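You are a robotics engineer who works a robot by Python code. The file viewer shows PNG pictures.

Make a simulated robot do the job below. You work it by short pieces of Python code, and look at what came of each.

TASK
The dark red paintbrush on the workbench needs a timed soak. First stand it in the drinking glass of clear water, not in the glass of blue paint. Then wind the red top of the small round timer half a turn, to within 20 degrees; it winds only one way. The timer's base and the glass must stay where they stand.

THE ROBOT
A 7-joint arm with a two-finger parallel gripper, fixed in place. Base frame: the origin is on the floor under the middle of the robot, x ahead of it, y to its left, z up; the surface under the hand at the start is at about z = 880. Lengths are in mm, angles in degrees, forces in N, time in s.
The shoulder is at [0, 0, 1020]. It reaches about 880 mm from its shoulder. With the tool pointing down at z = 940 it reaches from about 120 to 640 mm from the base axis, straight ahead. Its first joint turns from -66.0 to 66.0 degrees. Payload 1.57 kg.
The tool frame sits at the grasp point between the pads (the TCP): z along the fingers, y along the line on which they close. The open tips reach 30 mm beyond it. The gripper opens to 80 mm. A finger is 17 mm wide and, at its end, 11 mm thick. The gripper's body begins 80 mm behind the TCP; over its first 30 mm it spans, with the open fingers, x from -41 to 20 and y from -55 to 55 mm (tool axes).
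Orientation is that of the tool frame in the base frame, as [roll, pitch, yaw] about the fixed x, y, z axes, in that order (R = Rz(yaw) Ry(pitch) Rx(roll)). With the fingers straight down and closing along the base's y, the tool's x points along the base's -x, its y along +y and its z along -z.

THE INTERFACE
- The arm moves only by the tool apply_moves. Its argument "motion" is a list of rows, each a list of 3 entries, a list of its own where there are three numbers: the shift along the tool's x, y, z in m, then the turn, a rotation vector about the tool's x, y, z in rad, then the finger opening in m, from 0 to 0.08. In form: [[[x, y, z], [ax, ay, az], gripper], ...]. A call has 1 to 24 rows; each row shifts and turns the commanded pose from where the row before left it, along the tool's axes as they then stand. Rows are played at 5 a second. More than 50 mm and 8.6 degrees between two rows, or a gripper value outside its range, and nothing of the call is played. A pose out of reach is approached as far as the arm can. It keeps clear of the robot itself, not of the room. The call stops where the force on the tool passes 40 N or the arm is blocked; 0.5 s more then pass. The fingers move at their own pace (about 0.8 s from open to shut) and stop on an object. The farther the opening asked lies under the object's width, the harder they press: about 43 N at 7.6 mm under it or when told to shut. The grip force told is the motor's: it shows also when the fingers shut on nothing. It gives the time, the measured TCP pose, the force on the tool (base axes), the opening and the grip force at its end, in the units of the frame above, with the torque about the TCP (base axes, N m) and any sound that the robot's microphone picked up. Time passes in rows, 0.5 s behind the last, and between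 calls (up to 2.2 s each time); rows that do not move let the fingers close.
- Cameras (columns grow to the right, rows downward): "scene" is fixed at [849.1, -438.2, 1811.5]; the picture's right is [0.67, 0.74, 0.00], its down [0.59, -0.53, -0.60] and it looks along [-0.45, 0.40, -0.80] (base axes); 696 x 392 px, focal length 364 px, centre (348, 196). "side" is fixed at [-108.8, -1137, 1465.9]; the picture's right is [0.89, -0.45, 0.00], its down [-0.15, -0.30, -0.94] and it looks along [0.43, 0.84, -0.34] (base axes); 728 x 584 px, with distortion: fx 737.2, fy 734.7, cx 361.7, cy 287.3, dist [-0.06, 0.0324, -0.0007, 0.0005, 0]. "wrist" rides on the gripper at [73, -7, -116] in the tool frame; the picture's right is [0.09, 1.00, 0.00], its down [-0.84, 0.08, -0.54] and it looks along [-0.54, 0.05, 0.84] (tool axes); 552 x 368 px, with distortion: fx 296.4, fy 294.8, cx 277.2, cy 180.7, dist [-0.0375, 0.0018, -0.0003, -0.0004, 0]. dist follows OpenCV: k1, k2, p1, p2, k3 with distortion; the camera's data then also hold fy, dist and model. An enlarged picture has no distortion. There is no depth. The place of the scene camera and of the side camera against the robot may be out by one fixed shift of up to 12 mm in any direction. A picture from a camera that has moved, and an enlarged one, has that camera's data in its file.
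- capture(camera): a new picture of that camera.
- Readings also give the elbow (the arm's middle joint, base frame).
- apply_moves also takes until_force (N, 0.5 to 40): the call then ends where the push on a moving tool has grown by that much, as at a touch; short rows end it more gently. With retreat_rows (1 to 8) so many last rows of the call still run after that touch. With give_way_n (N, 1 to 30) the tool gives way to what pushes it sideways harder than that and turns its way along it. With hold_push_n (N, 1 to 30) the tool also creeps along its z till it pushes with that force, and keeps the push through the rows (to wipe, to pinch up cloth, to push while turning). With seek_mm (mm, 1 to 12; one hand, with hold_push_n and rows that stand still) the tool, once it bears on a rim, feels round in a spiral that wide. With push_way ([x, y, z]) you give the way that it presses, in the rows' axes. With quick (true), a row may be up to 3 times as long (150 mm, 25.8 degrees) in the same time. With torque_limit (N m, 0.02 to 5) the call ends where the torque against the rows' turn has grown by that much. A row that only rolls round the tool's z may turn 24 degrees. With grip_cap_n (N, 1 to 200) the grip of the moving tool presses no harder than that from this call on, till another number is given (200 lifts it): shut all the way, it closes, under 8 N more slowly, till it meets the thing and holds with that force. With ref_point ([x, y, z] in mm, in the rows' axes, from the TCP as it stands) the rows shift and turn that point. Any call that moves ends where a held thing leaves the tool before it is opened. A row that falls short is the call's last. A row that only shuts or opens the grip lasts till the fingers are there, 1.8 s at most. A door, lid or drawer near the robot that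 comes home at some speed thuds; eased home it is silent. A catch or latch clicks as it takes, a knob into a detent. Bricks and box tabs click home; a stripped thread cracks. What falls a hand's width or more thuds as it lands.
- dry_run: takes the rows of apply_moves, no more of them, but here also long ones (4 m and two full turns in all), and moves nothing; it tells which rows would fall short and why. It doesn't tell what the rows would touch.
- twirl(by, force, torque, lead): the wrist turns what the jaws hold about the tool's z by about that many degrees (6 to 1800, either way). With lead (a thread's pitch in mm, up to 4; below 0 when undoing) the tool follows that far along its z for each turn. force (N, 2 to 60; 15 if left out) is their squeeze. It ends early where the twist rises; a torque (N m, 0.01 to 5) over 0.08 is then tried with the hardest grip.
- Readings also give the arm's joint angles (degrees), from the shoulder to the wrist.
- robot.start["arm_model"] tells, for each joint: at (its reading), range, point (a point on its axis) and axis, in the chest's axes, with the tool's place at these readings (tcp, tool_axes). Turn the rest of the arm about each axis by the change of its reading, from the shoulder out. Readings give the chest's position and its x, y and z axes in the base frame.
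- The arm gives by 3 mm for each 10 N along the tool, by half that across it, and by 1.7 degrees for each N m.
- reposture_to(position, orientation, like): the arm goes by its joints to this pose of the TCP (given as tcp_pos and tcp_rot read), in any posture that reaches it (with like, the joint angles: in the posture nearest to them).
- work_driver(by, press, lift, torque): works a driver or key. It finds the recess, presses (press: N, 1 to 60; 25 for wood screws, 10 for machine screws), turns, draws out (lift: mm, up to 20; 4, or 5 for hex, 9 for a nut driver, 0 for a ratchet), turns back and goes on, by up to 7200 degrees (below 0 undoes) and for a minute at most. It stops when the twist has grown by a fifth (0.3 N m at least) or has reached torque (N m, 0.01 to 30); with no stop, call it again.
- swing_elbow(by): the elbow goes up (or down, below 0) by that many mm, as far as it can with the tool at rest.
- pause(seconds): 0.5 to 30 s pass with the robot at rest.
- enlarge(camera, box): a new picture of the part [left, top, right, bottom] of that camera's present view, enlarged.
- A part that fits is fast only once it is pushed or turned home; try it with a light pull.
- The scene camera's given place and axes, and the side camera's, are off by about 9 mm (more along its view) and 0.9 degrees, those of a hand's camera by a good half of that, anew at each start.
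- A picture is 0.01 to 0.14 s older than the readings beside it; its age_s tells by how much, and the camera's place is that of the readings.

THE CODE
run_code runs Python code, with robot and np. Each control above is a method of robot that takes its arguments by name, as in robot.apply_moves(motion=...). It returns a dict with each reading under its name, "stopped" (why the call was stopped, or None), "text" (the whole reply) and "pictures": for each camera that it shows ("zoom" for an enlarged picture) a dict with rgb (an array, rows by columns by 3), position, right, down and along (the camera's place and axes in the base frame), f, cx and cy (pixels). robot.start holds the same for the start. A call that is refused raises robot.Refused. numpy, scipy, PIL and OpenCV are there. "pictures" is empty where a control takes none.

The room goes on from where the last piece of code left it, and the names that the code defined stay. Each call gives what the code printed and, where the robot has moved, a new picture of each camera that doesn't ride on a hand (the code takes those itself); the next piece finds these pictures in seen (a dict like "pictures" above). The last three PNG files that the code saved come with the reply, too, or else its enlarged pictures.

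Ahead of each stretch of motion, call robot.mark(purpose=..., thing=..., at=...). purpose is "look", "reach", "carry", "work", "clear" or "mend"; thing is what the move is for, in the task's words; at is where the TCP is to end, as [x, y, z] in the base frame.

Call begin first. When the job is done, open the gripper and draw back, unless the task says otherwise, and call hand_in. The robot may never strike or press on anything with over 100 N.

Request:
begin()

```text
The code runs in /workdir/runs/start0.
time_s: 0.0
tcp_pos: [305.8, -81.1, 1277.5]
tcp_rot: [180.0, -0.1, -180.0]
wrist_force: [0.7, -0.2, 0.6]
moment: [0.02, 0.0, 0.01]
gripper_width: 80.1
grasp_force: 0.0
joint angles: [14.8, 4.7, -3.6, 72.1, 0.0, 106.8, -14.8]
elbow: [48.5, -9.5, 1387.3]
chest position: [-0.7, -1.4, 1020.9]
chest axes: [[1.0, 0.0, 0.0], [0.0, 1.0, 0.0], [0.0, 0.0, 1.0]]
at 0 s; pictures: scene, side
```

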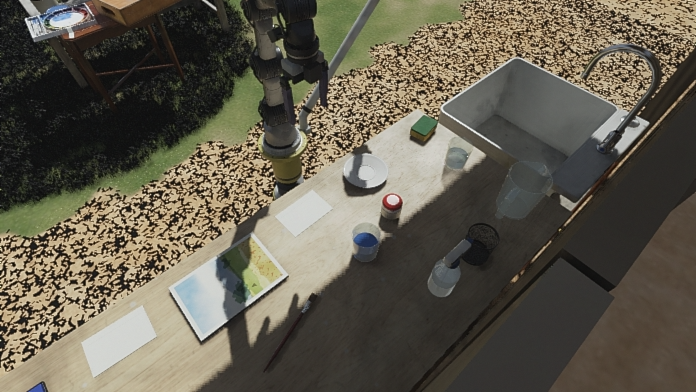

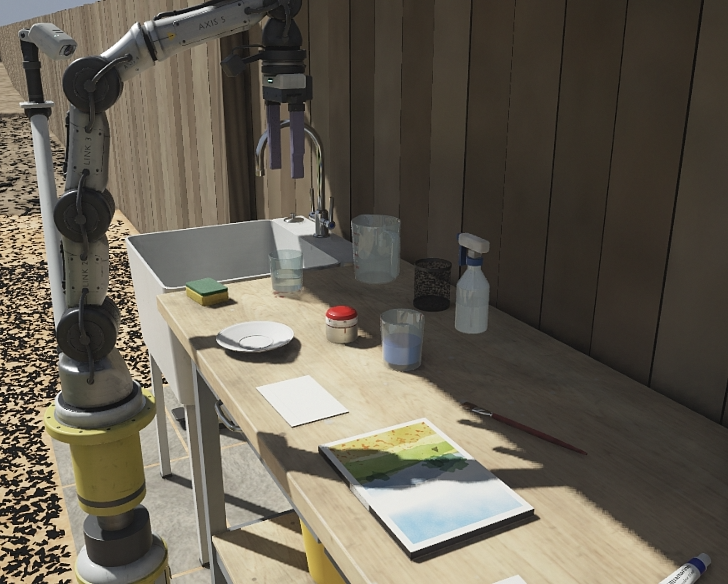

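```python
from PIL import Image
import pprint
print(robot.start.keys())
pprint.pprint(robot.start['arm_model'])
for k,v in robot.start['pictures'].items():
    print(k,{a:b for a,b in v.items() if a!='rgb'})
def save(p,n): Image.fromarray(p['rgb']).save(n)
Z={}
def zoom(cam,box,n):
    r=robot.enlarge(camera=cam,box=box); p=r['pictures']['zoom']; Z[n]=p; save(p,n+'.png'); print(n,p['rgb'].shape,{a:b for a,b in p.items() if a!='rgb'}); return p
zoom('scene',[240,280,340,380],'sc_brush')
zoom('side',[450,370,600,480],'si_brush')
zoom('side',[250,200,450,380],'si_mid')
```

```text
dict_keys(['stopped', 'text', 'time_s', 'tcp_pos', 'tcp_rot', 'wrist_force', 'moment', 'gripper_width', 'grasp_force', 'joint angles', 'elbow', 'chest position', 'chest axes', 'pictures', 'arm_model'])
{'at': [14.77, 4.72, -3.58, 72.09, -0.03, 106.78, -14.81],
 'axis': [[0.0, 0.0, -1.0],
          [0.2549, 0.967, 0.0],
          [0.2549, 0.967, 0.0],
          [0.2549, 0.967, 0.0],
          [0.9258, -0.2441, 0.2886],
          [0.255, 0.9669, -0.0004],
          [-0.0003, -0.0004, -1.0]],
 'point': [[0.0, 0.0, -118.0],
           [0.0, 0.0, 0.0],
           [14.7, -3.9, 184.2],
           [46.0, -12.1, 368.4],
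           [124.0, -32.7, 422.6],
           [306.8, -80.9, 479.6],
           [306.8, -80.9, 413.6]],
 'range': [[-64.0, 64.0],
           [-84.0, 118.0],
           [-26.0, 95.0],
           [2.0, 147.0],
           [-164.0, 164.0],
           [-115.0, 115.0],
           [-172.0, 172.0]],
 'slides': [False, False, False, False, False, False, False],
 'tcp': [306.8, -81.0, 258.6],
 'tool_axes': [[-1.0, -0.0006, 0.0003],
               [-0.0006, 1.0, -0.0004],
               [-0.0003, -0.0004, -1.0]]}
scene {'position': array([ 849.1, -438.2, 1811.5]), 'right': array([0.6692, 0.7431, 0.    ]), 'down': array([ 0.5935, -0.5345, -0.6017]), 'along': array([-0.4471,  0.4027, -0.7987]), 'f': 364.3, 'cx': 348.0, 'cy': 196.0, 'age_s': 0.028}
wrist {'position': array([ 233.7,  -88. , 1393.6]), 'right': array([-9.330e-02,  9.956e-01,  7.000e-04]), 'down': array([0.8362, 0.0779, 0.5429]), 'along': array([ 0.5405,  0.0513, -0.8398]), 'f': 296.4, 'cx': 277.2, 'cy': 180.7, 'fy': 294.8, 'dist': array([-0.0375,  0.0018, -0.0003, -0.0004,  0.    ]), 'model': 'radial', 'age_s': 0.036}
side {'position': array([ -108.8, -1137. ,  1465.9]), 'right': array([ 0.8918, -0.4525,  0.    ]), 'down': array([-0.1517, -0.2989, -0.9422]), 'along': array([ 0.4263,  0.8402, -0.3352]), 'f': 737.2, 'cx': 361.7, 'cy': 287.3, 'fy': 734.7, 'dist': array([-0.06  ,  0.0324, -0.0007,  0.0005,  0.    ]), 'model': 'radial', 'age_s': 0.028}
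sc_brush (392, 696, 3) {'position': array([ 849.1, -438.2, 1811.5]), 'right': array([0.6692, 0.7431, 0.    ]), 'down': array([ 0.5935, -0.5345, -0.6017]), 'along': array([-0.4471,  0.4027, -0.7987]), 'f': 1428.2, 'cx': 575.4, 'cy': -329.3, 'age_s': 0.028}
si_brush (581, 728, 3) {'position': array([ -108.8, -1137. ,  1465.9]), 'right': array([ 0.8918, -0.4525,  0.    ]), 'down': array([-0.1517, -0.2989, -0.9422]), 'along': array([ 0.4263,  0.8402, -0.3352]), 'f': 3526.5, 'cx': -423.0, 'cy': -375.4, 'age_s': 0.028}
si_mid (581, 728, 3) {'position': array([ -108.8, -1137. ,  1465.9]), 'right': array([ 0.8918, -0.4525,  0.    ]), 'down': array([-0.1517, -0.2989, -0.9422]), 'along': array([ 0.4263,  0.8402, -0.3352]), 'f': 2366.7, 'cx': 401.7, 'cy': 281.5, 'age_s': 0.028}
at 0 s; pictures: sc_brush.png, si_brush.png, si_mid.png
```

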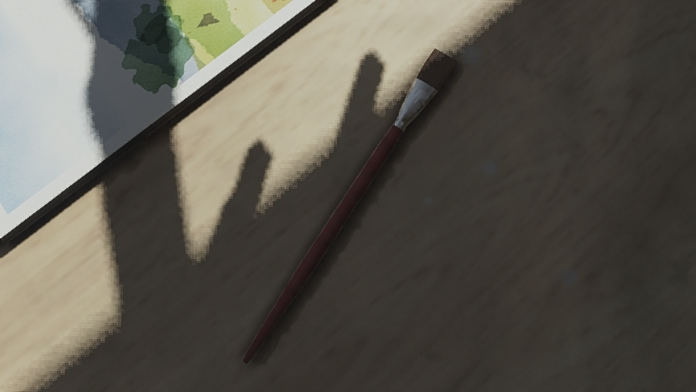

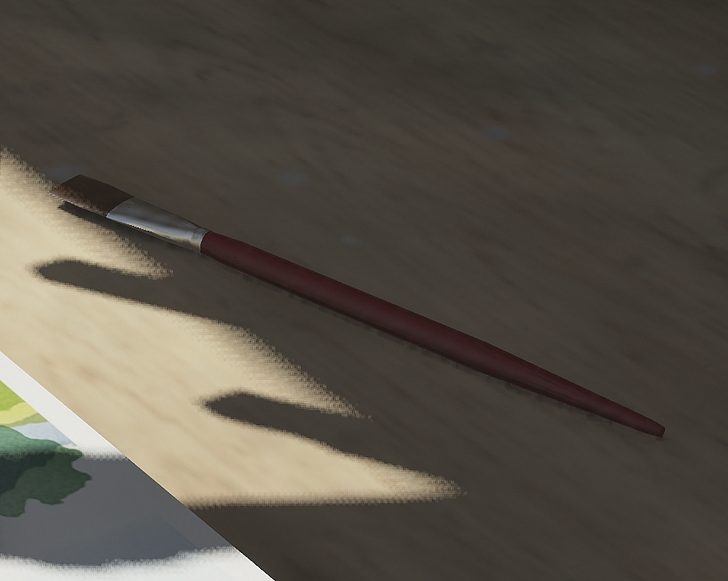

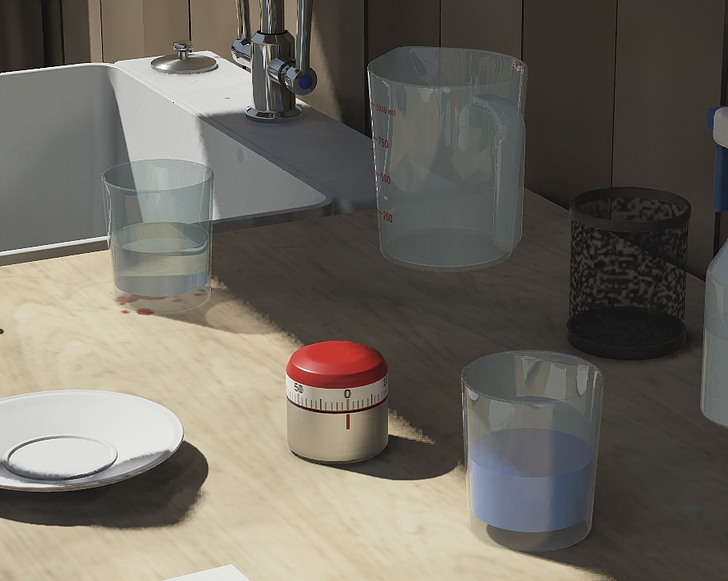

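```python
zoom('scene',[430,130,490,180],'sc_glass')
zoom('side',[255,240,320,305],'si_glass')
zoom('scene',[365,185,420,230],'sc_timer')
```

```text
sc_glass (392, 696, 3) {'position': array([ 849.1, -438.2, 1811.5]), 'right': array([0.6692, 0.7431, 0.    ]), 'down': array([ 0.5935, -0.5345, -0.6017]), 'along': array([-0.4471,  0.4027, -0.7987]), 'f': 2856.3, 'cx': -530.1, 'cy': 517.4, 'age_s': 0.028}
si_glass (581, 728, 3) {'position': array([ -108.8, -1137. ,  1465.9]), 'right': array([ 0.8918, -0.4525,  0.    ]), 'down': array([-0.1517, -0.2989, -0.9422]), 'along': array([ 0.4263,  0.8402, -0.3352]), 'f': 6552.7, 'cx': 1024.2, 'cy': 422.7, 'age_s': 0.028}
sc_timer (392, 696, 3) {'position': array([ 849.1, -438.2, 1811.5]), 'right': array([0.6692, 0.7431, 0.    ]), 'down': array([ 0.5935, -0.5345, -0.6017]), 'along': array([-0.4471,  0.4027, -0.7987]), 'f': 3173.7, 'cx': -39.6, 'cy': 95.8, 'age_s': 0.028}
at 0 s; pictures: sc_glass.png, si_glass.png, sc_timer.png
```

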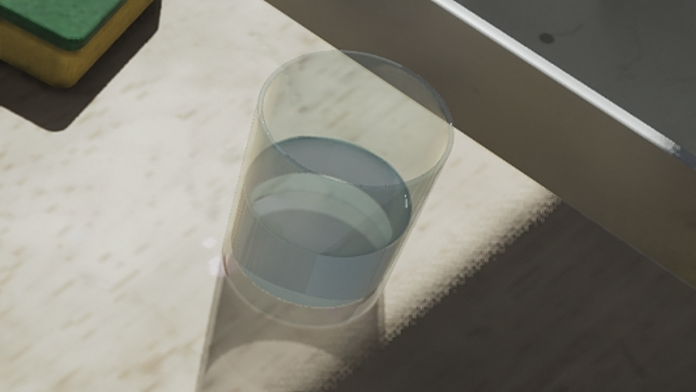

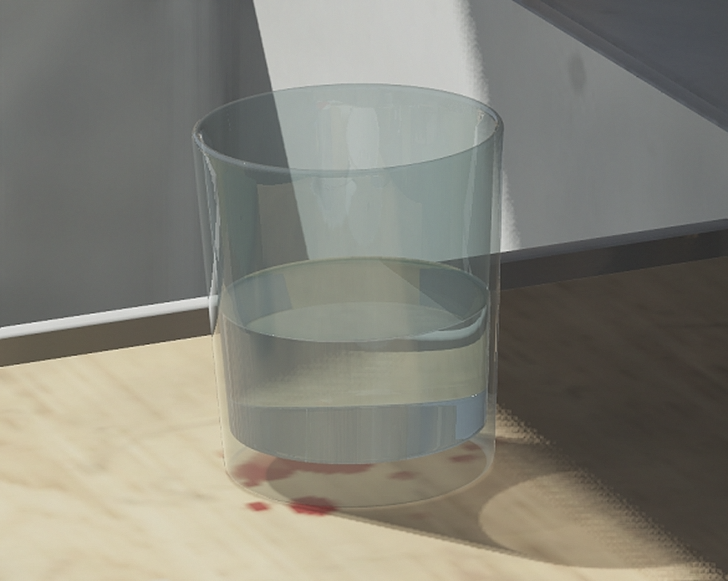

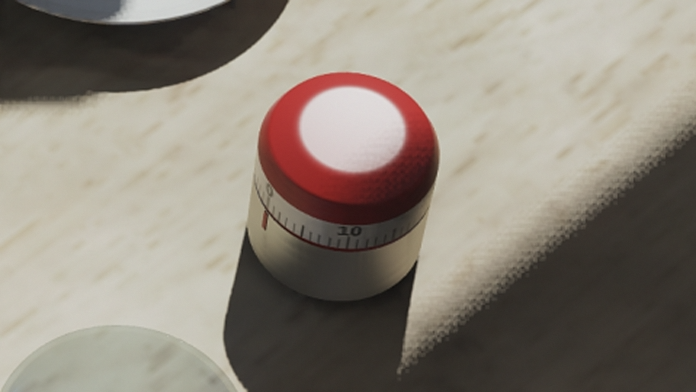

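```python
zoom('side',[312,298,372,350],'si_timer')
w0=robot.capture(camera='wrist')['pictures']['wrist']
Image.fromarray(w0['rgb']).resize((1104,736),Image.LANCZOS).save('w0.png')
zoom('side',[200,0,380,200],'si_hand')
```

```text
si_timer (581, 728, 3) {'position': array([ -108.8, -1137. ,  1465.9]), 'right': array([ 0.8918, -0.4525,  0.    ]), 'down': array([-0.1517, -0.2989, -0.9422]), 'along': array([ 0.4263,  0.8402, -0.3352]), 'f': 8209.3, 'cx': 583.3, 'cy': -119.9, 'age_s': 0.028}
si_hand (581, 728, 3) {'position': array([ -108.8, -1137. ,  1465.9]), 'right': array([ 0.8918, -0.4525,  0.    ]), 'down': array([-0.1517, -0.2989, -0.9422]), 'along': array([ 0.4263,  0.8402, -0.3352]), 'f': 2104.0, 'cx': 571.0, 'cy': 831.2, 'age_s': 0.028}
at 0 s; pictures: si_timer.png, w0.png, si_hand.png
```

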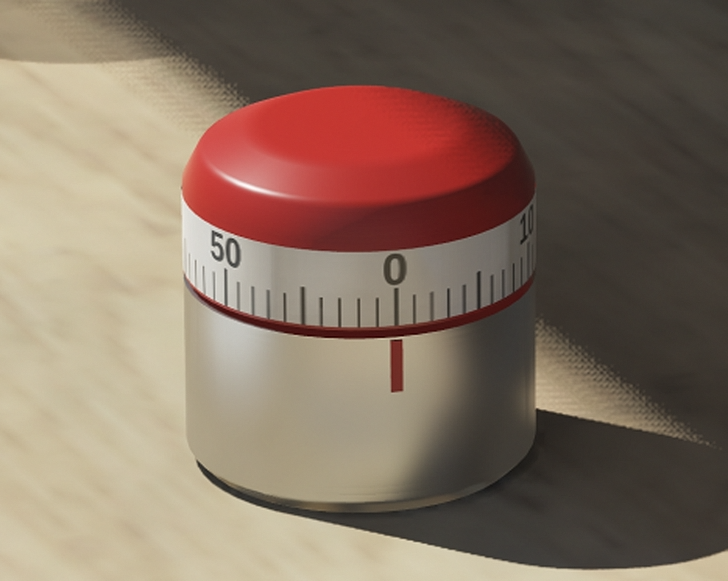

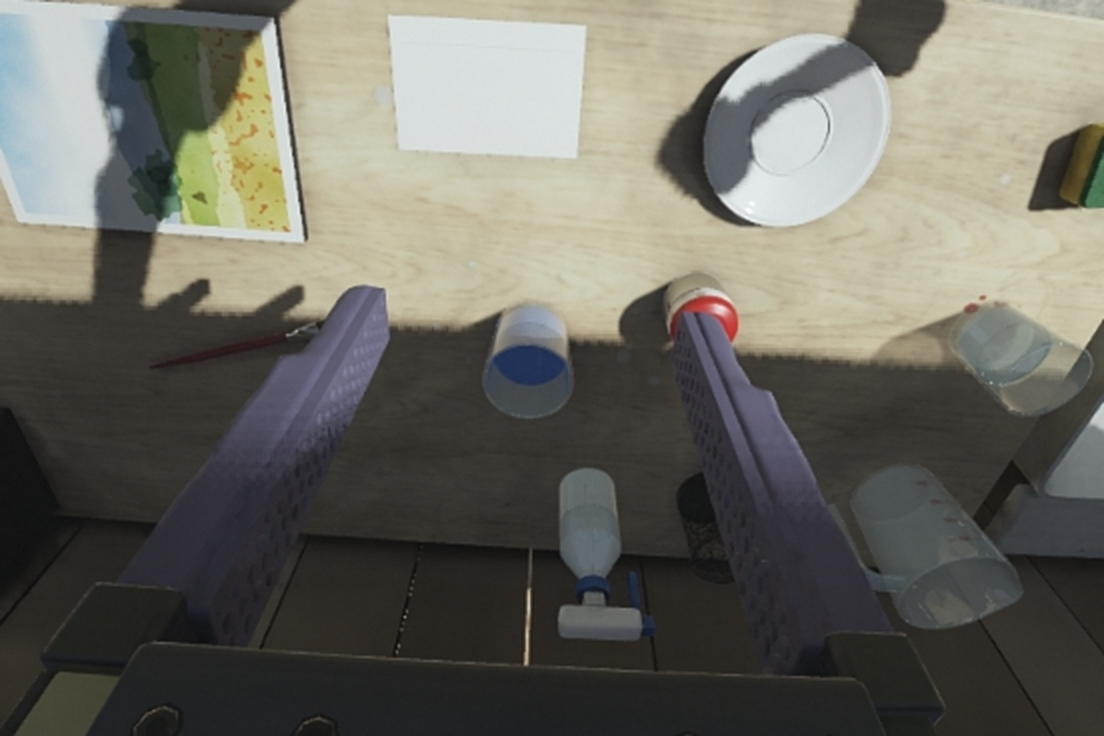

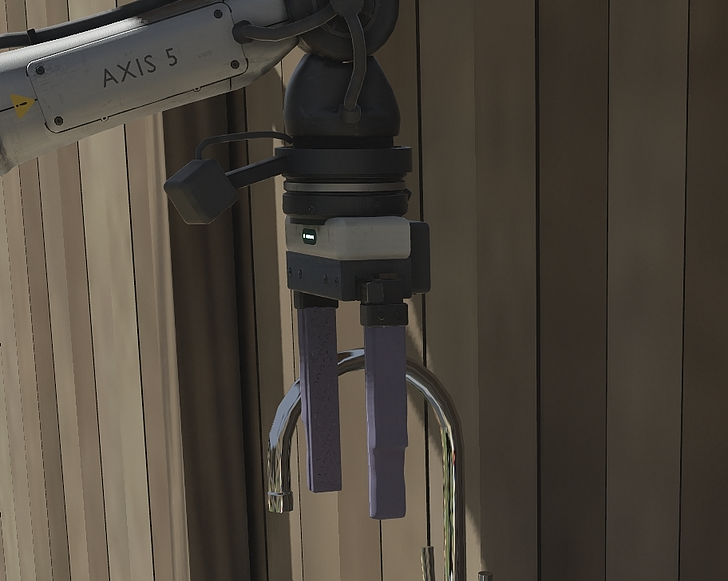

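```python
import cv2
from scipy.spatial.transform import Rotation as Rot
def ray(p,u,v):
    f=p['f'];fy=p.get('fy',f)
    if 'dist' in p and p['dist'] is not None:
        K=np.array([[f,0,p['cx']],[0,fy,p['cy']],[0,0,1]])
        x,y=cv2.undistortPoints(np.array([[[u,v]]],float),K,np.array(p['dist']))[0,0]
    else: x,y=(u-p['cx'])/f,(v-p['cy'])/fy
    d=x*np.array(p['right'])+y*np.array(p['down'])+np.array(p['along'])
    return np.array(p['position'],float),d/np.linalg.norm(d)
def onz(p,u,v,z):
    o,d=ray(p,u,v); return o+d*(z-o[2])/d[2]
def tri(*obs):
    A=np.zeros((3,3));b=np.zeros(3);R=[ray(*o) for o in obs]
    for o,d in R:
        M=np.eye(3)-np.outer(d,d);A+=M;b+=M@o
    X=np.linalg.solve(A,b)
    return X.round(1),[round(float(np.linalg.norm(np.cross(X-o,d))),1) for o,d in R]
def proj(p,X):
    X=np.atleast_2d(X)-p['position']
    c=np.stack([X@p['right'],X@p['down'],X@p['along']],1)
    x=c[:,0]/c[:,2];y=c[:,1]/c[:,2]
    if 'dist' in p:
        k1,k2,p1,p2,k3=p['dist'];r=x*x+y*y;s=1+k1*r+k2*r*r+k3*r**3
        x,y=x*s+2*p1*x*y+p2*(r+2*x*x),y*s+p1*(r+2*y*y)+2*p2*x*y
    return np.stack([x*p['f']+p['cx'],y*p.get('fy',p['f'])+p['cy']],1)
S0=robot.start['pictures']
print('tail',tri((Z['sc_brush'],246,361),(Z['si_brush'],664,431)),tri((Z['sc_brush'],246,361),(Z['si_brush'],664,431),(w0,75,183.5)))
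print('ferrule',tri((Z['sc_brush'],398,127),(Z['si_brush'],203,241)),tri((Z['sc_brush'],398,127),(Z['si_brush'],203,241),(w0,143,168)))
print('bristle tip',tri((Z['sc_brush'],446,54),(Z['si_brush'],64,184)))
print('glass rim',tri((Z['sc_glass'],355,118),(Z['si_glass'],348,130)),tri((Z['sc_glass'],355,118),(Z['si_glass'],348,130),(w0,523,189)))
print('glass bot',tri((Z['sc_glass'],304,268),(Z['si_glass'],359,462)))
print('timer top',tri((Z['sc_timer'],353,129),(Z['si_timer'],358,130)))
for n,uv in dict(sc_brush=[(246,361),(398,127),(446,54)],si_brush=[(664,431),(203,241),(64,184)]).items():
    for q in uv: print(n,onz(Z[n],*q,885).round(1))
zoom('scene',[265,180,345,245],'sc_paper')
zoom('side',[245,360,365,440],'si_paper')
zoom('wrist',[180,0,310,90],'w_paper')
```

```text
tail (array([ 587.3, -466.7,  888.3]), [7.3, 7.3]) (array([ 591.2, -466.8,  893.8]), [9.0, 8.7, 7.8])
ferrule (array([ 535.4, -312.1,  887.5]), [5.4, 5.4]) (array([ 538.8, -316.1,  896.1]), [7.8, 8.9, 9.1])
bristle tip (array([ 517.7, -257.6,  886.8]), [5.5, 5.5])
glass rim (array([470.1, 394.4, 968.8]), [1.8, 1.8]) (array([474.3, 381.3, 973.9]), [7.3, 8.0, 10.9])
glass bot (array([470.2, 395. , 876.7]), [1.5, 1.5])
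timer top (array([464.8,  87.6, 940.6]), [3.6, 3.6])
sc_brush [ 581.6 -461.2  885. ]
sc_brush [ 530.6 -307.7  885. ]
sc_brush [ 512.9 -253.   885. ]
si_brush [ 594.3 -469.9  885. ]
si_brush [ 539.7 -314.7  885. ]
si_brush [ 520.9 -261.7  885. ]
sc_paper (392, 696, 3) {'position': array([ 849.1, -438.2, 1811.5]), 'right': array([0.6692, 0.7431, 0.    ]), 'down': array([ 0.5935, -0.5345, -0.6017]), 'along': array([-0.4471,  0.4027, -0.7987]), 'f': 2197.2, 'cx': 607.3, 'cy': 96.5, 'age_s': 0.028}
si_paper (581, 728, 3) {'position': array([ -108.8, -1137. ,  1465.9]), 'right': array([ 0.8918, -0.4525,  0.    ]), 'down': array([-0.1517, -0.2989, -0.9422]), 'along': array([ 0.4263,  0.8402, -0.3352]), 'f': 4453.7, 'cx': 708.1, 'cy': -395.2, 'age_s': 0.028}
w_paper (372, 552, 3) {'position': array([ 233.7,  -88. , 1393.6]), 'right': array([-9.330e-02,  9.956e-01,  7.000e-04]), 'down': array([0.8362, 0.0779, 0.5429]), 'along': array([ 0.5405,  0.0513, -0.8398]), 'f': 1181.5, 'cx': 406.6, 'cy': 736.9, 'age_s': 0.036}
at 0 s; pictures: sc_paper.png, si_paper.png, w_paper.png
```

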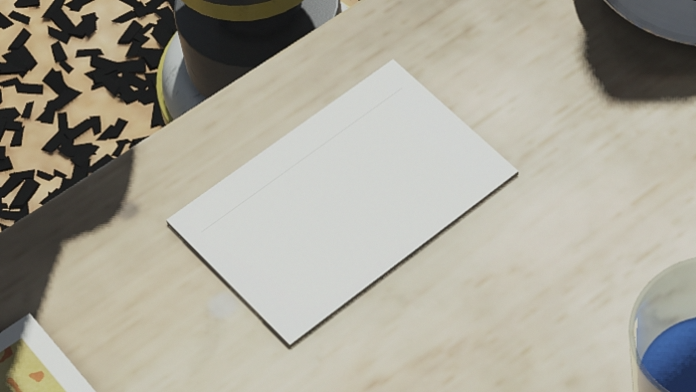

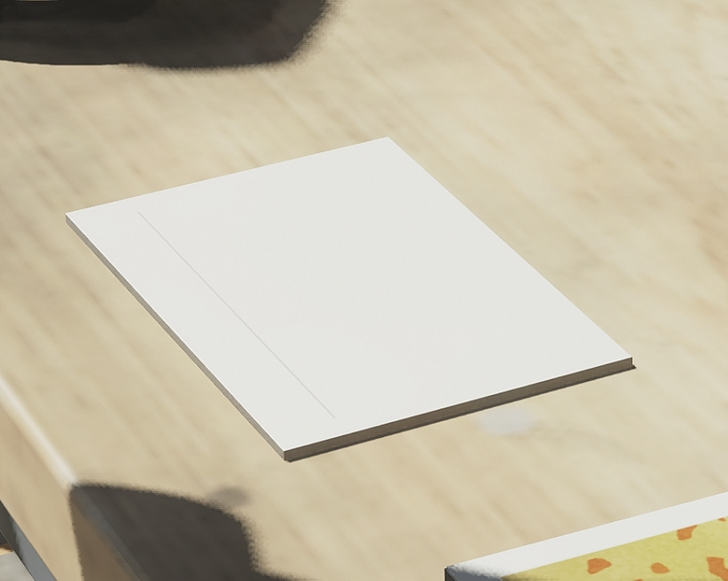

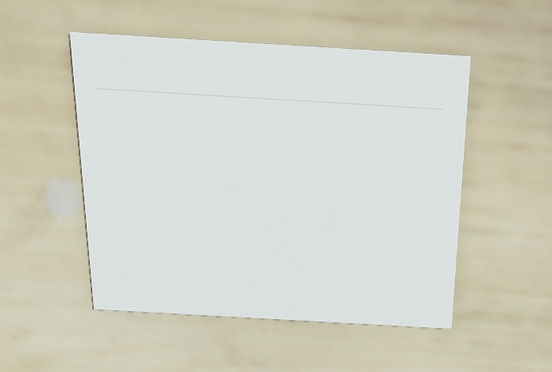

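```python
zoom('scene',[270,50,350,135],'sc_hand')
zoom('side',[250,120,330,190],'si_tips')
zoom('wrist',[140,120,410,240],'w_tips')
```

```text
sc_hand (392, 696, 3) {'position': array([ 849.1, -438.2, 1811.5]), 'right': array([0.6692, 0.7431, 0.    ]), 'down': array([ 0.5935, -0.5345, -0.6017]), 'along': array([-0.4471,  0.4027, -0.7987]), 'f': 1680.2, 'cx': 523.2, 'cy': 673.3, 'age_s': 0.028}
si_tips (581, 728, 3) {'position': array([ -108.8, -1137. ,  1465.9]), 'right': array([ 0.8918, -0.4525,  0.    ]), 'down': array([-0.1517, -0.2989, -0.9422]), 'along': array([ 0.4263,  0.8402, -0.3352]), 'f': 6047.4, 'cx': 954.4, 'cy': 1382.7, 'age_s': 0.028}
w_tips (372, 552, 3) {'position': array([ 233.7,  -88. , 1393.6]), 'right': array([-9.330e-02,  9.956e-01,  7.000e-04]), 'down': array([0.8362, 0.0779, 0.5429]), 'along': array([ 0.5405,  0.0513, -0.8398]), 'f': 600.2, 'cx': 280.2, 'cy': 187.4, 'age_s': 0.036}
at 0 s; pictures: sc_hand.png, si_tips.png, w_tips.png
```

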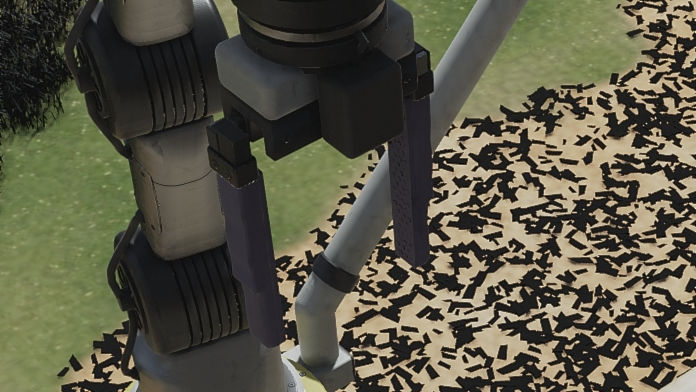

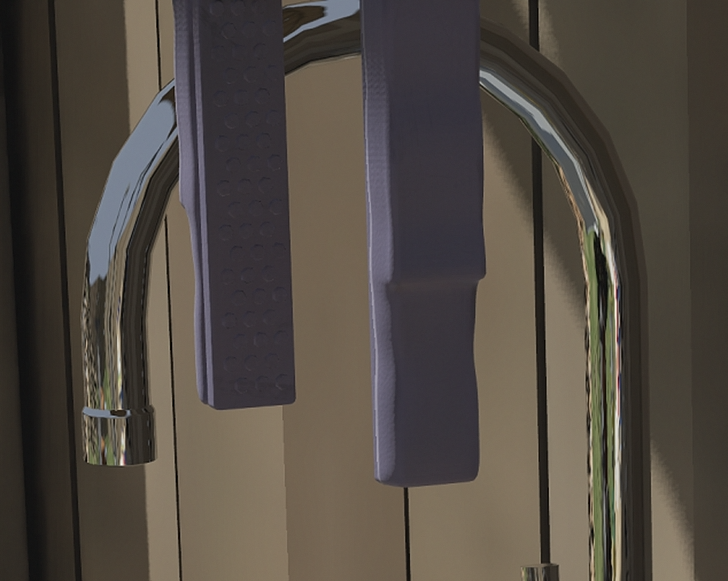

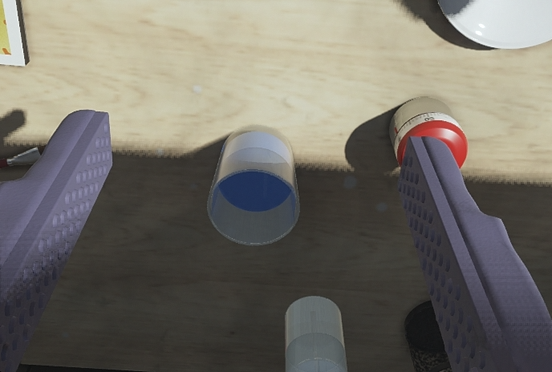

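```python
zoom('scene',[160,225,295,350],'sc_pic')
zoom('side',[310,405,545,570],'si_pic')
zoom('wrist',[0,0,180,200],'w_pic')
```

```text
sc_pic (392, 696, 3) {'position': array([ 849.1, -438.2, 1811.5]), 'right': array([0.6692, 0.7431, 0.    ]), 'down': array([ 0.5935, -0.5345, -0.6017]), 'along': array([-0.4471,  0.4027, -0.7987]), 'f': 1142.5, 'cx': 725.9, 'cy': -90.9, 'age_s': 0.028}
si_pic (581, 728, 3) {'position': array([ -108.8, -1137. ,  1465.9]), 'right': array([ 0.8918, -0.4525,  0.    ]), 'down': array([-0.1517, -0.2989, -0.9422]), 'along': array([ 0.4263,  0.8402, -0.3352]), 'f': 2258.3, 'cx': 160.0, 'cy': -330.7, 'age_s': 0.028}
w_pic (372, 552, 3) {'position': array([ 233.7,  -88. , 1393.6]), 'right': array([-9.330e-02,  9.956e-01,  7.000e-04]), 'down': array([0.8362, 0.0779, 0.5429]), 'along': array([ 0.5405,  0.0513, -0.8398]), 'f': 523.8, 'cx': 523.7, 'cy': 336.6, 'age_s': 0.036}
at 0 s; pictures: sc_pic.png, si_pic.png, w_pic.png
```

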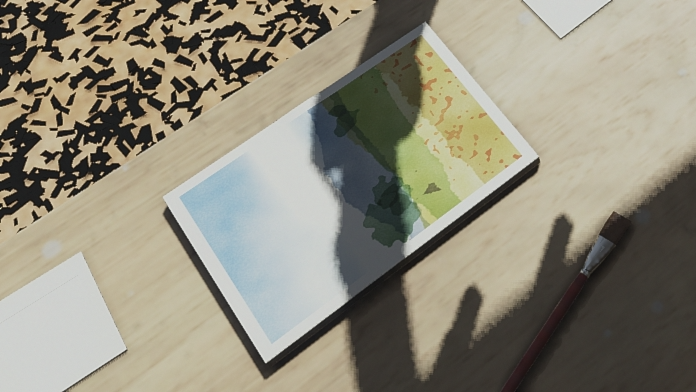

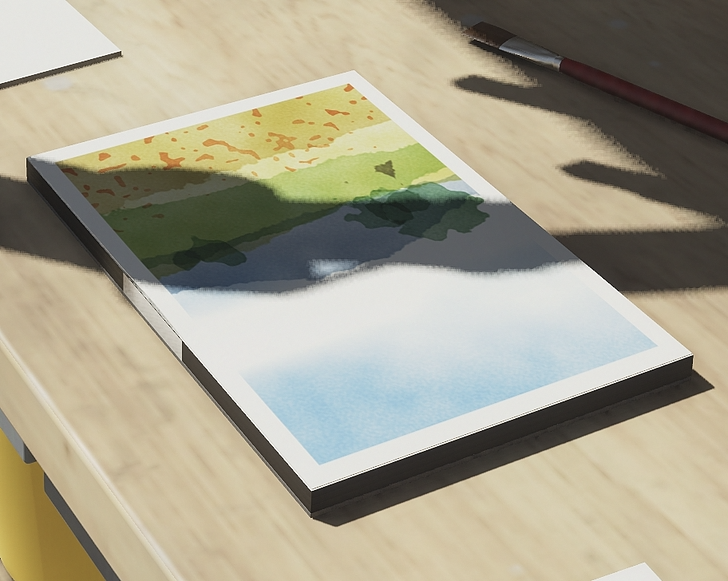

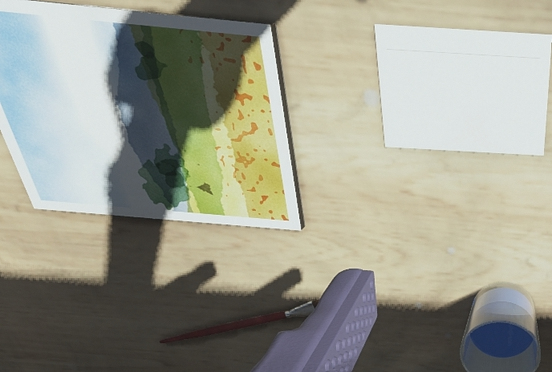

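```python
zoom('wrist',[460,135,552,220],'w_glass')
zoom('wrist',[65,140,185,200],'w_brush')
zoom('wrist',[310,125,400,185],'w_timer')
```

```text
w_glass (372, 552, 3) {'position': array([ 233.7,  -88. , 1393.6]), 'right': array([-9.330e-02,  9.956e-01,  7.000e-04]), 'down': array([0.8362, 0.0779, 0.5429]), 'along': array([ 0.5405,  0.0513, -0.8398]), 'f': 1247.1, 'cx': -695.1, 'cy': 199.6, 'age_s': 0.036}
w_brush (372, 552, 3) {'position': array([ 233.7,  -88. , 1393.6]), 'right': array([-9.330e-02,  9.956e-01,  7.000e-04]), 'down': array([0.8362, 0.0779, 0.5429]), 'along': array([ 0.5405,  0.0513, -0.8398]), 'f': 1321.6, 'cx': 964.5, 'cy': 234.8, 'age_s': 0.036}
w_timer (372, 552, 3) {'position': array([ 233.7,  -88. , 1393.6]), 'right': array([-9.330e-02,  9.956e-01,  7.000e-04]), 'down': array([0.8362, 0.0779, 0.5429]), 'along': array([ 0.5405,  0.0513, -0.8398]), 'f': 1798.4, 'cx': -199.2, 'cy': 343.9, 'age_s': 0.036}
at 0 s; pictures: w_glass.png, w_brush.png, w_timer.png
```

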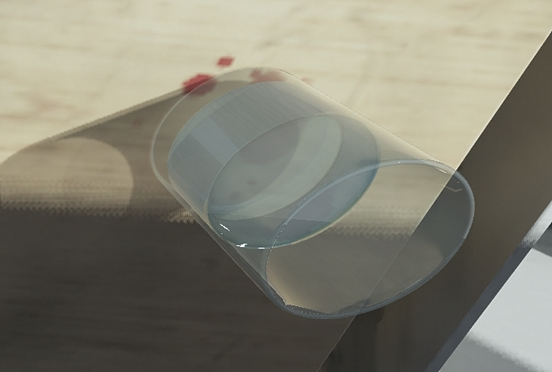

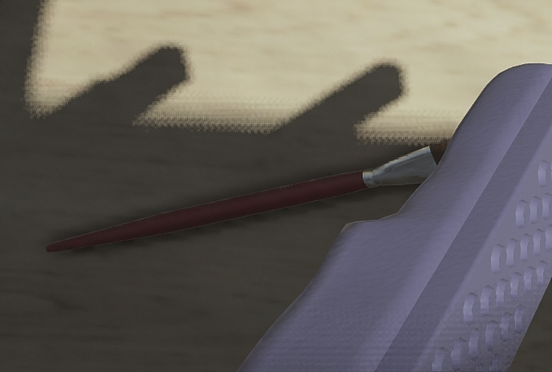

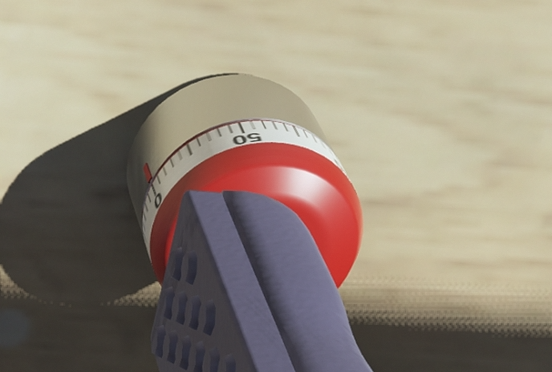

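```python
from scipy.optimize import least_squares
def Rof(r): return Rot.from_euler('xyz',r['tcp_rot'],degrees=True).as_matrix()
st=robot.start
def tw(r,p): return np.array(r['tcp_pos'])+Rof(r)@np.array(p,float)
for n in ['sc_hand','si_tips','w_tips','w_timer']:
    print(n,proj(Z[n],[tw(st,[a,b,30]) for b in (40,-40) for a in (8.5,-8.5)]).round(1).tolist())
OBS={
'pA':[('sc_paper',167.5,221.5),('si_paper',285,451.5),('w_paper',70.5,32)],
'pB':[('sc_paper',393,59.5),('si_paper',65.5,213.5),('w_paper',470,57)],
'pC':[('sc_paper',518,171.5),('si_paper',387.5,137),('w_paper',451.5,328)],
'pD':[('sc_paper',289.5,344.5),('si_paper',632,357.5),('w_paper',94,309)],
'qA':[('sc_pic',164,198),('si_pic',311,490)],
'qB':[('sc_pic',425,22),('si_pic',26.5,157),('w_pic',271,14)],
'qC':[('sc_pic',539,157),('si_pic',354,70),('w_pic',299.5,230)],
'qD':[('sc_pic',266,363),('si_pic',693,355),('w_pic',35,208)],
'tree':[('sc_pic',432,189),('si_pic',386,169),('w_pic',205,188)],
'tail':[('sc_brush',246,361),('si_brush',664,431),('w_brush',47,248)],
'fer':[('sc_brush',398,127),('si_brush',203,241),('w_brush',365,179.5)],
'rim':[('sc_glass',355,118),('si_glass',348,130),('w_glass',370,239)],
'spot':[('si_glass',258,506.5),('w_glass',225.5,62)],
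'spot2':[('si_glass',312,506),('w_glass',198,84)],
'spot3':[('sc_paper',222,305),('si_paper',507,420),('w_paper',62,198)],
'mark':[('sc_timer',266.5,210),('si_timer',396.5,340),('w_timer',149.5,180)],
'ttop':[('sc_timer',353,129),('si_timer',358,130)],
'tip':[('sc_brush',446,54),('si_brush',64,184)],
}
KN=[('si_tips',215,409,tw(st,[7.5,40,30])),('si_tips',296,403,tw(st,[-7.5,40,30])),
('w_tips',412,136,tw(st,[7.5,40,30])),('w_tips',398,177,tw(st,[-7.5,40,30])),('w_tips',109,112,tw(st,[7.5,-40,30])),('w_tips',112,158,tw(st,[-7.5,-40,30])),
('sc_hand',396,253,tw(st,[7.5,40,30])),('sc_hand',415,267,tw(st,[-7.5,40,30]))]
def camid(n): return {'sc':0,'si':1,'w':2}[n.split('_')[0]]
def corr(p,c):
    B=np.stack([p['right'],p['down'],p['along']],1); U,_,V=np.linalg.svd(B);B=U@V
    q=dict(p);q['position']=p['position']+B@c[:3]
    B=B@Rot.from_rotvec(np.radians(c[3:])).as_matrix()
    q['right'],q['down'],q['along']=B.T
    return q
PLANES=[['pA','pB','pC','pD'],['qA','qB','qC','qD','tree'],['spot','spot2','spot3']]
def BA(verbose=True):
    names=list(OBS)
    X0=np.concatenate([np.zeros(18)]+[tri(*[(Z[n],u,v) for n,u,v in OBS[k]])[0] for k in names])
    def res(x):
        C=x[:18].reshape(3,6);P=dict(zip(names,x[18:].reshape(-1,3)));r=[]
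        r+=list(C[0]/[8,8,10,.6,.6,.6])+list(C[1]/[8,8,10,.6,.6,.6])+list(C[2]/[3,3,4,.35,.35,.35])
        cc={}
        def cam(n):
            if n not in cc: cc[n]=corr(Z[n],C[camid(n)])
            return cc[n]
        for k in names:
            for n,u,v in OBS[k]:
                s=max(1.,Z[n]['f']/1500)*(2.5 if k in('rim','ttop','tip','spot3') else 1)*Z[n].get('w',1)
                r+=list((proj(cam(n),P[k])[0]-[u,v])/s)
        for n,u,v,X in KN: r+=list((proj(cam(n),X)[0]-[u,v])/[4,6,4][camid(n)])
        for g in PLANES:
            z=np.array([P[k][2] for k in g]);r+=list((z-z.mean())/.4)
        return np.array(r)
    s=least_squares(res,X0)
    C=s.x[:18].reshape(3,6);P=dict(zip(names,s.x[18:].reshape(-1,3)))
    sd=np.sqrt(np.diag(np.linalg.inv(s.jac.T@s.jac)))[18:].reshape(-1,3)
    if verbose:
        print('cost',s.cost,len(s.fun)-len(s.x),np.abs(s.fun).max());print(C.round(2))
        for k,e in zip(names,sd): print(k,P[k].round(1),e.round(1))
    return C,P
C,P=BA()
```

```text
sc_hand [[377.7, 280.4], [398.9, 296.9], [250.9, 352.2], [271.8, 370.0]]
si_tips [[261.2, 432.4], [343.5, 425.1], [417.9, 505.8], [504.2, 497.6]]
w_tips [[433.3, 102.6], [419.3, 157.8], [129.6, 76.3], [132.2, 134.3]]
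w_timer [[259.5, 89.9], [217.5, 255.2], [-650.6, 11.0], [-642.6, 184.9]]
cost 42.983987937711305 72 5.04544510601977
[[-1.93  9.59 -1.1  -0.32 -0.27 -0.5 ]
 [ 2.62  6.53 11.86  0.2   0.23 -0.02]
 [ 6.41 -5.84 -2.    0.43 -0.35 -0.05]]
pA [ 252.9 -207.   884.6] [1.4 1.4 2.6]
pB [247.3 -59.  884.6] [1.3 1.2 2.6]
pC [345.6 -55.1 884.5] [1.3 1.2 2.6]
pD [ 351.4 -203.4  884.7] [1.5 1.4 2.6]
qA [ 260.1 -546.8  894.3] [2.3 3.2 2.7]
qB [ 256.7 -289.8  894.3] [1.6 1.8 2.6]
qC [ 437.8 -289.9  894.4] [1.9 1.9 2.7]
qD [ 438.5 -546.6  894.2] [2.5 3.2 2.7]
tree [ 402.6 -374.4  894.5] [1.9 2.2 2.7]
tail [ 594.1 -473.2  886.7] [2.8 2.9 2.9]
fer [ 542.2 -321.5  888. ] [2.3 2.1 2.8]
rim [473.5 374.4 969.4] [2.5 3.9 3.1]
spot [438.  351.2 882.4] [2.3 3.9 2.9]
spot2 [449.8 344.1 882.5] [2.4 3.8 2.9]
spot3 [ 310.3 -214.4  882.5] [1.6 1.6 2.9]
mark [462.4  41.  914.8] [1.7 1.5 2.5]
ttop [470.   72.2 941.5] [2.3 2.9 3.4]
tip [ 523.9 -267.4  886.5] [2.5 2.4 3.5]
at 0 s; pictures: none, as the robot has not moved
```

```python
from scipy.spatial.transform import Slerp
cur=robot.start
def unit(v): v=np.array(v,float);return v/np.linalg.norm(v)
def rows_from(poses,p0=None,R0=None):
    p=np.array(cur['tcp_pos'],float) if p0 is None else p0;R=Rof(cur) if R0 is None else R0;out=[]
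    for q,Q,g in poses:
        out.append([(R.T@(q-p)/1000).tolist(),Rot.from_matrix(R.T@Q).as_rotvec().tolist(),float(g)/1000]);p,R=q,Q
    return out
def ease(n):
    t=np.arange(1,n+1)/n;return t*t*(3-2*t)
def bez(pts,s):
    pts=[np.array(p,float) for p in pts]
    while len(pts)>1: pts=[a*(1-s)+b*s for a,b in zip(pts,pts[1:])]
    return pts[0]
def path(ctrl,R1,g0,g1,n,p0=None,R0=None):
    p0=np.array(cur['tcp_pos'],float) if p0 is None else p0;R0=Rof(cur) if R0 is None else R0
    sl=Slerp([0,1],Rot.from_matrix([R0,R1]))
    return [(bez([p0]+list(ctrl),s),sl(min(1,s)).as_matrix(),g0+(g1-g0)*s) for s in ease(n)]
def chk(rows): print('max step',max(np.linalg.norm(r[0]) for r in rows)*1000,np.degrees(max(np.linalg.norm(r[1]) for r in rows)))
def go(poses,**k):
    global cur
    rows=rows_from(poses);cur=robot.apply_moves(motion=rows,**k);print(cur['text']);return cur
def graspR(b,t):
    t=np.radians(t);z=-np.cos(t)*np.array([0,0,1.])-np.sin(t)*b;x=np.cos(t)*b-np.sin(t)*np.array([0,0,1.]);return np.stack([x,np.cross(z,x),z],1)
b=P['fer']-P['tail'];b[2]=0;b=unit(b)
G=P['fer']-b*72;G[2]=886
for t in (12,15,18):
    Rg=graspR(b,t);pg=G-Rg[:,2]*28
    print(t,pg,robot.dry_run(motion=rows_from([(pg-Rg[:,2]*80,Rg,40),(pg,Rg,40)]))['text'])
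cs=corr(S0['scene'],C[0]);ci=corr(S0['side'],C[1]);cw=corr(w0,C[2])
print('jug rim',tri((cs,531,176),(ci,376,220),(cw,480,296)))
print('sponge',tri((cs,424,125),(ci,206,286)))
print('sink corner',tri((cs,440,107),(ci,160,291)))
print('blue rim',tri((cs,366,237),(ci,402,317),(cw,264,188)))
print('spray top',tri((cs,458,251),(ci,473,237),(cw,300,312)))
print('tap end',tri((cs,584,78),(ci,260,175)))
print('wall foot',onz(cs,470,322,882),onz(ci,600,360,882),onz(cw,200,272,882))
```

```text
12 [ 563.61440166 -384.10124333  913.38813282] every row is in reach
15 [ 563.15330304 -382.75247719  913.04592314] every row is in reach
18 [ 562.69862993 -381.42250639  912.62958246] every row is in reach
jug rim (array([ 703.5,  372.1, 1023.6]), [0.2, 3.2, 3.3])
sponge (array([296.7, 412.5, 910.9]), [0.3, 0.3])
sink corner (array([230.3, 599.4, 849.6]), [0.8, 0.8])
blue rim (array([516.5, -81.7, 968. ]), [3.8, 3.9, 3.1])
spray top (array([ 722.7,    4.5, 1067.8]), [1.8, 4.7, 5.1])
tap end (array([ 590.3,  852.3, 1061. ]), [2.7, 2.7])
wall foot [838.26634159 -19.72420237 882.        ] [ 848.44541104 -237.86002172  882.        ] [ 846.73502993 -226.9417044   882.        ]
at 0 s; pictures: scene, side
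```

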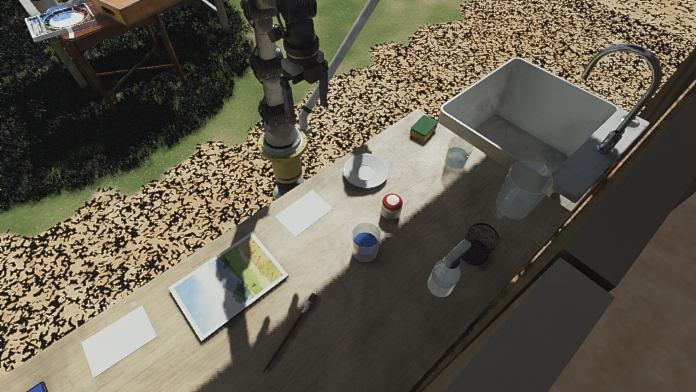

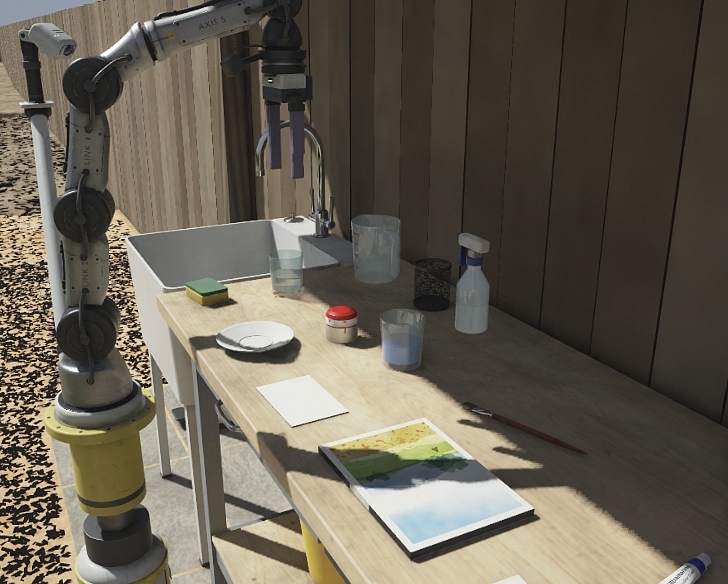

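```python
T=15
Rg=graspR(b,T);pg=G-Rg[:,2]*28
def placeR(u,L):
    # brush direction (tail->tip) leaning L from vertical, tail toward u
    R=graspR(-u,T); return Rot.from_rotvec(R[:,1]*np.radians(-(90-L))).as_matrix()@R
u=unit([473.5,374.4,0]);Rp=placeR(u,30)
bt=Rg.T@b;print(bt,Rp@bt,Rp[:,2])
tipT=np.array([0,0,28])+bt*130
pp=np.array([473.5,374.4,896])-u*15-Rp@tipT
print(pp,robot.dry_run(motion=rows_from([(pg-Rg[:,2]*70,Rg,40),(pg,Rg,40),(pg+[-30,40,150],Rg,40),(pp+[0,0,120],Rp,40),(pp,Rp,40)]))['text'])
pre=pg-Rg[:,2]*65
ps=path([np.array([480,-290,1200.]),pre-Rg[:,2]*80,pre],Rg,80,40,20)
rows=rows_from(ps);chk(rows);print(robot.dry_run(motion=rows)['text'])
robot.mark(purpose='reach',thing='dark red paintbrush',at=pg.tolist())
go(ps)
w1=robot.capture(camera='wrist')['pictures']['wrist'];Z['w_1']=w1;r1=cur
Image.fromarray(w1['rgb']).resize((1104,736),Image.LANCZOS).save('w1.png')
```

```text
[ 9.65925826e-01 -1.58660208e-17 -2.58819045e-01] [-0.39220592 -0.31012016 -0.8660254 ] [ 0.75768366  0.59910615 -0.25881905]
[ 491.50544973  388.6370441  1015.83023575] would fall short: row 5 (row 5: joint 3 at its end (1 is at the shoulder); short by 85.0 mm and 0.0 degrees; another posture of the arm reaches the last pose)
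max step 42.36153456633531 5.419681310999599
every row is in reach
time_s: 4.5
tcp_pos: [558.3, -365.8, 977.3]
tcp_rot: [-179.9, 15.1, 108.8]
wrist_force: [0.0, -0.3, -0.7]
moment: [0.03, -0.06, 0.01]
gripper_width: 42.2
grasp_force: 0.2
joint angles: [30.0, 58.3, 2.5, 33.1, -10.3, 74.8, 42.9]
elbow: [286.5, -166.3, 1185.6]
joints allow a turn about the tool's z of: [130.0, -210.0]
chest position: [-0.7, -1.4, 1020.9]
chest axes: [[1.0, 0.0, 0.0], [0.0, 1.0, 0.0], [0.0, 0.0, 1.0]]
at 4 s; pictures: scene, side, w1.png
```

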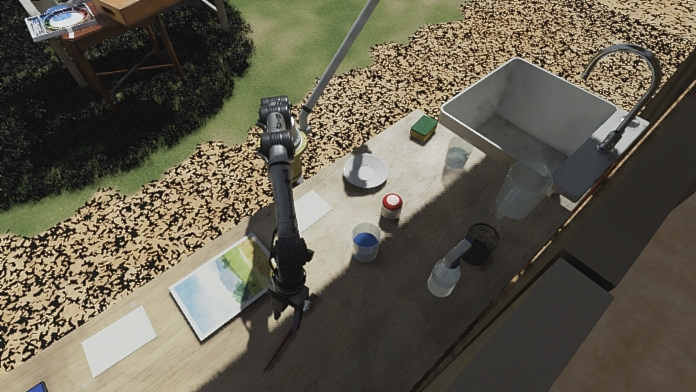

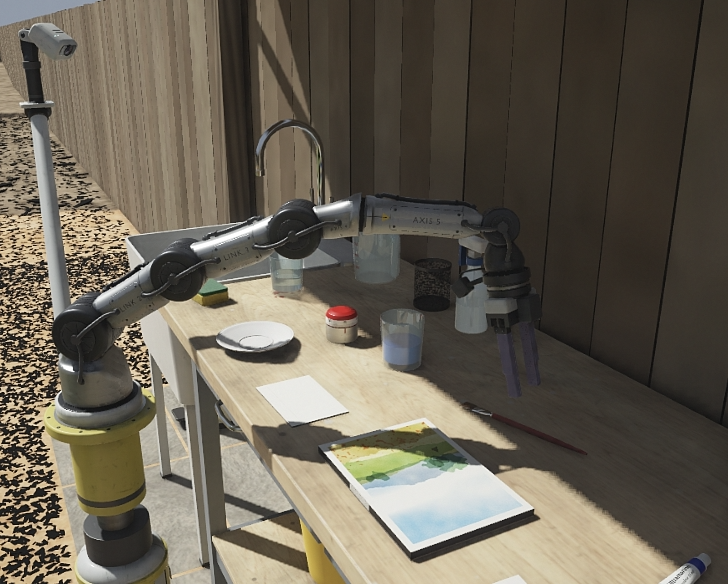

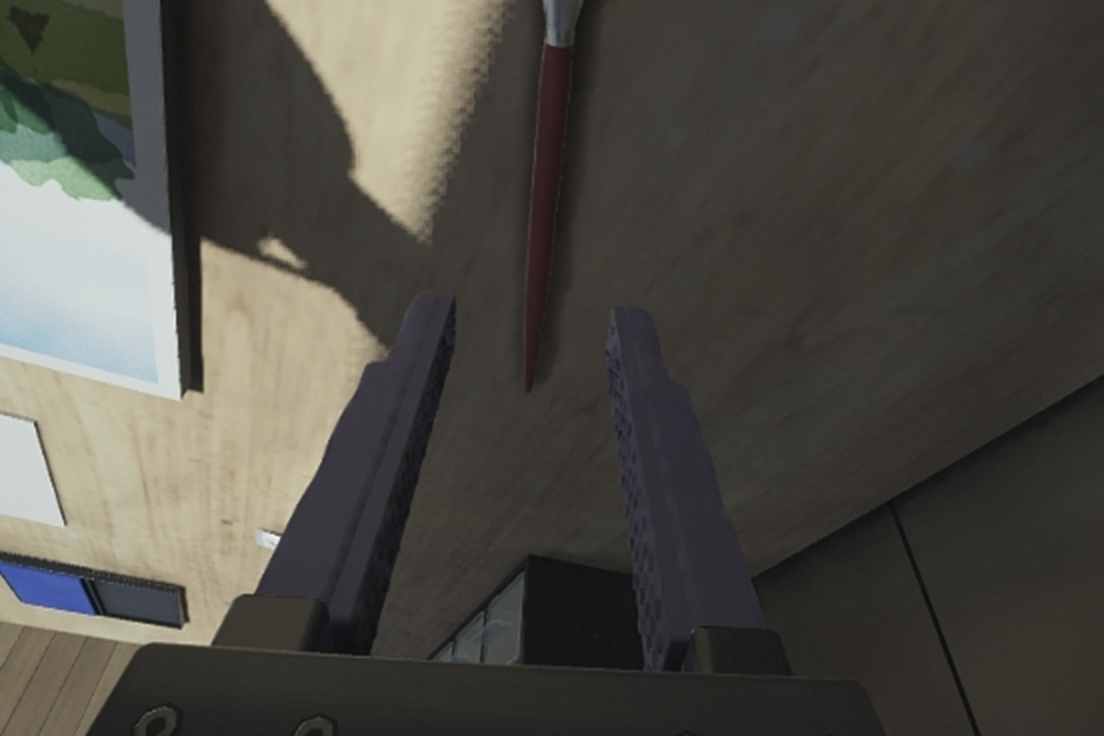

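```python
def zoom(cam,box,n):
    r=robot.enlarge(camera=cam,box=box); p=r['pictures']['zoom']; Z[n]=p; save(p,n+'.png'); return p
zoom('wrist',[130,0,440,210],'w_b1')
zoom('side',[470,350,595,460],'si_b1')
zoom('scene',[245,285,335,375],'sc_b1')
GL=np.array([473.5,374.4,896])
for L in (25,30,35,39):
  for az in (0,15,38.3,60,80):
    u=np.array([np.cos(np.radians(az)),np.sin(np.radians(az)),0]);Rp=placeR(u,L)
    pp=GL-u*15-Rp@tipT
    print(L,az,pp.round(),robot.dry_run(motion=rows_from([(pg,Rg,40),(pg+[-30,40,150],Rg,40),(pp+[0,0,120],Rp,40),(pp,Rp,40)]))['text'])
```

```text
25 0 [ 486.  374. 1019.] every row is in reach
25 15 [ 485.  378. 1019.] every row is in reach
25 38.3 [ 483.  382. 1019.] would fall short: row 4 (row 4: joint 3, 5 at its end (1 is at the shoulder); short by 122.0 mm and 1.0 degrees; another posture of the arm reaches the last pose)
25 60 [ 480.  385. 1019.] every row is in reach
25 80 [ 476.  387. 1019.] every row is in reach
30 0 [ 496.  374. 1016.] every row is in reach
30 15 [ 496.  380. 1016.] every row is in reach
30 38.3 [ 492.  389. 1016.] would fall short: row 4 (row 4: joint 3 at its end (1 is at the shoulder); short by 89.0 mm and 0.0 degrees; another posture of the arm reaches the last pose)
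30 60 [ 485.  394. 1016.] every row is in reach
30 80 [ 477.  397. 1016.] every row is in reach
35 0 [ 507.  374. 1012.] every row is in reach
35 15 [ 506.  383. 1012.] every row is in reach
35 38.3 [ 500.  395. 1012.] every row is in reach
35 60 [ 490.  403. 1012.] every row is in reach
35 80 [ 479.  407. 1012.] every row is in reach
39 0 [ 515.  374. 1008.] every row is in reach
39 15 [ 513.  385. 1008.] every row is in reach
39 38.3 [ 506.  400. 1008.] every row is in reach
39 60 [ 494.  410. 1008.] every row is in reach
39 80 [ 481.  415. 1008.] every row is in reach
at 4 s; pictures: scene, side, w_b1.png, si_b1.png, sc_b1.png
```

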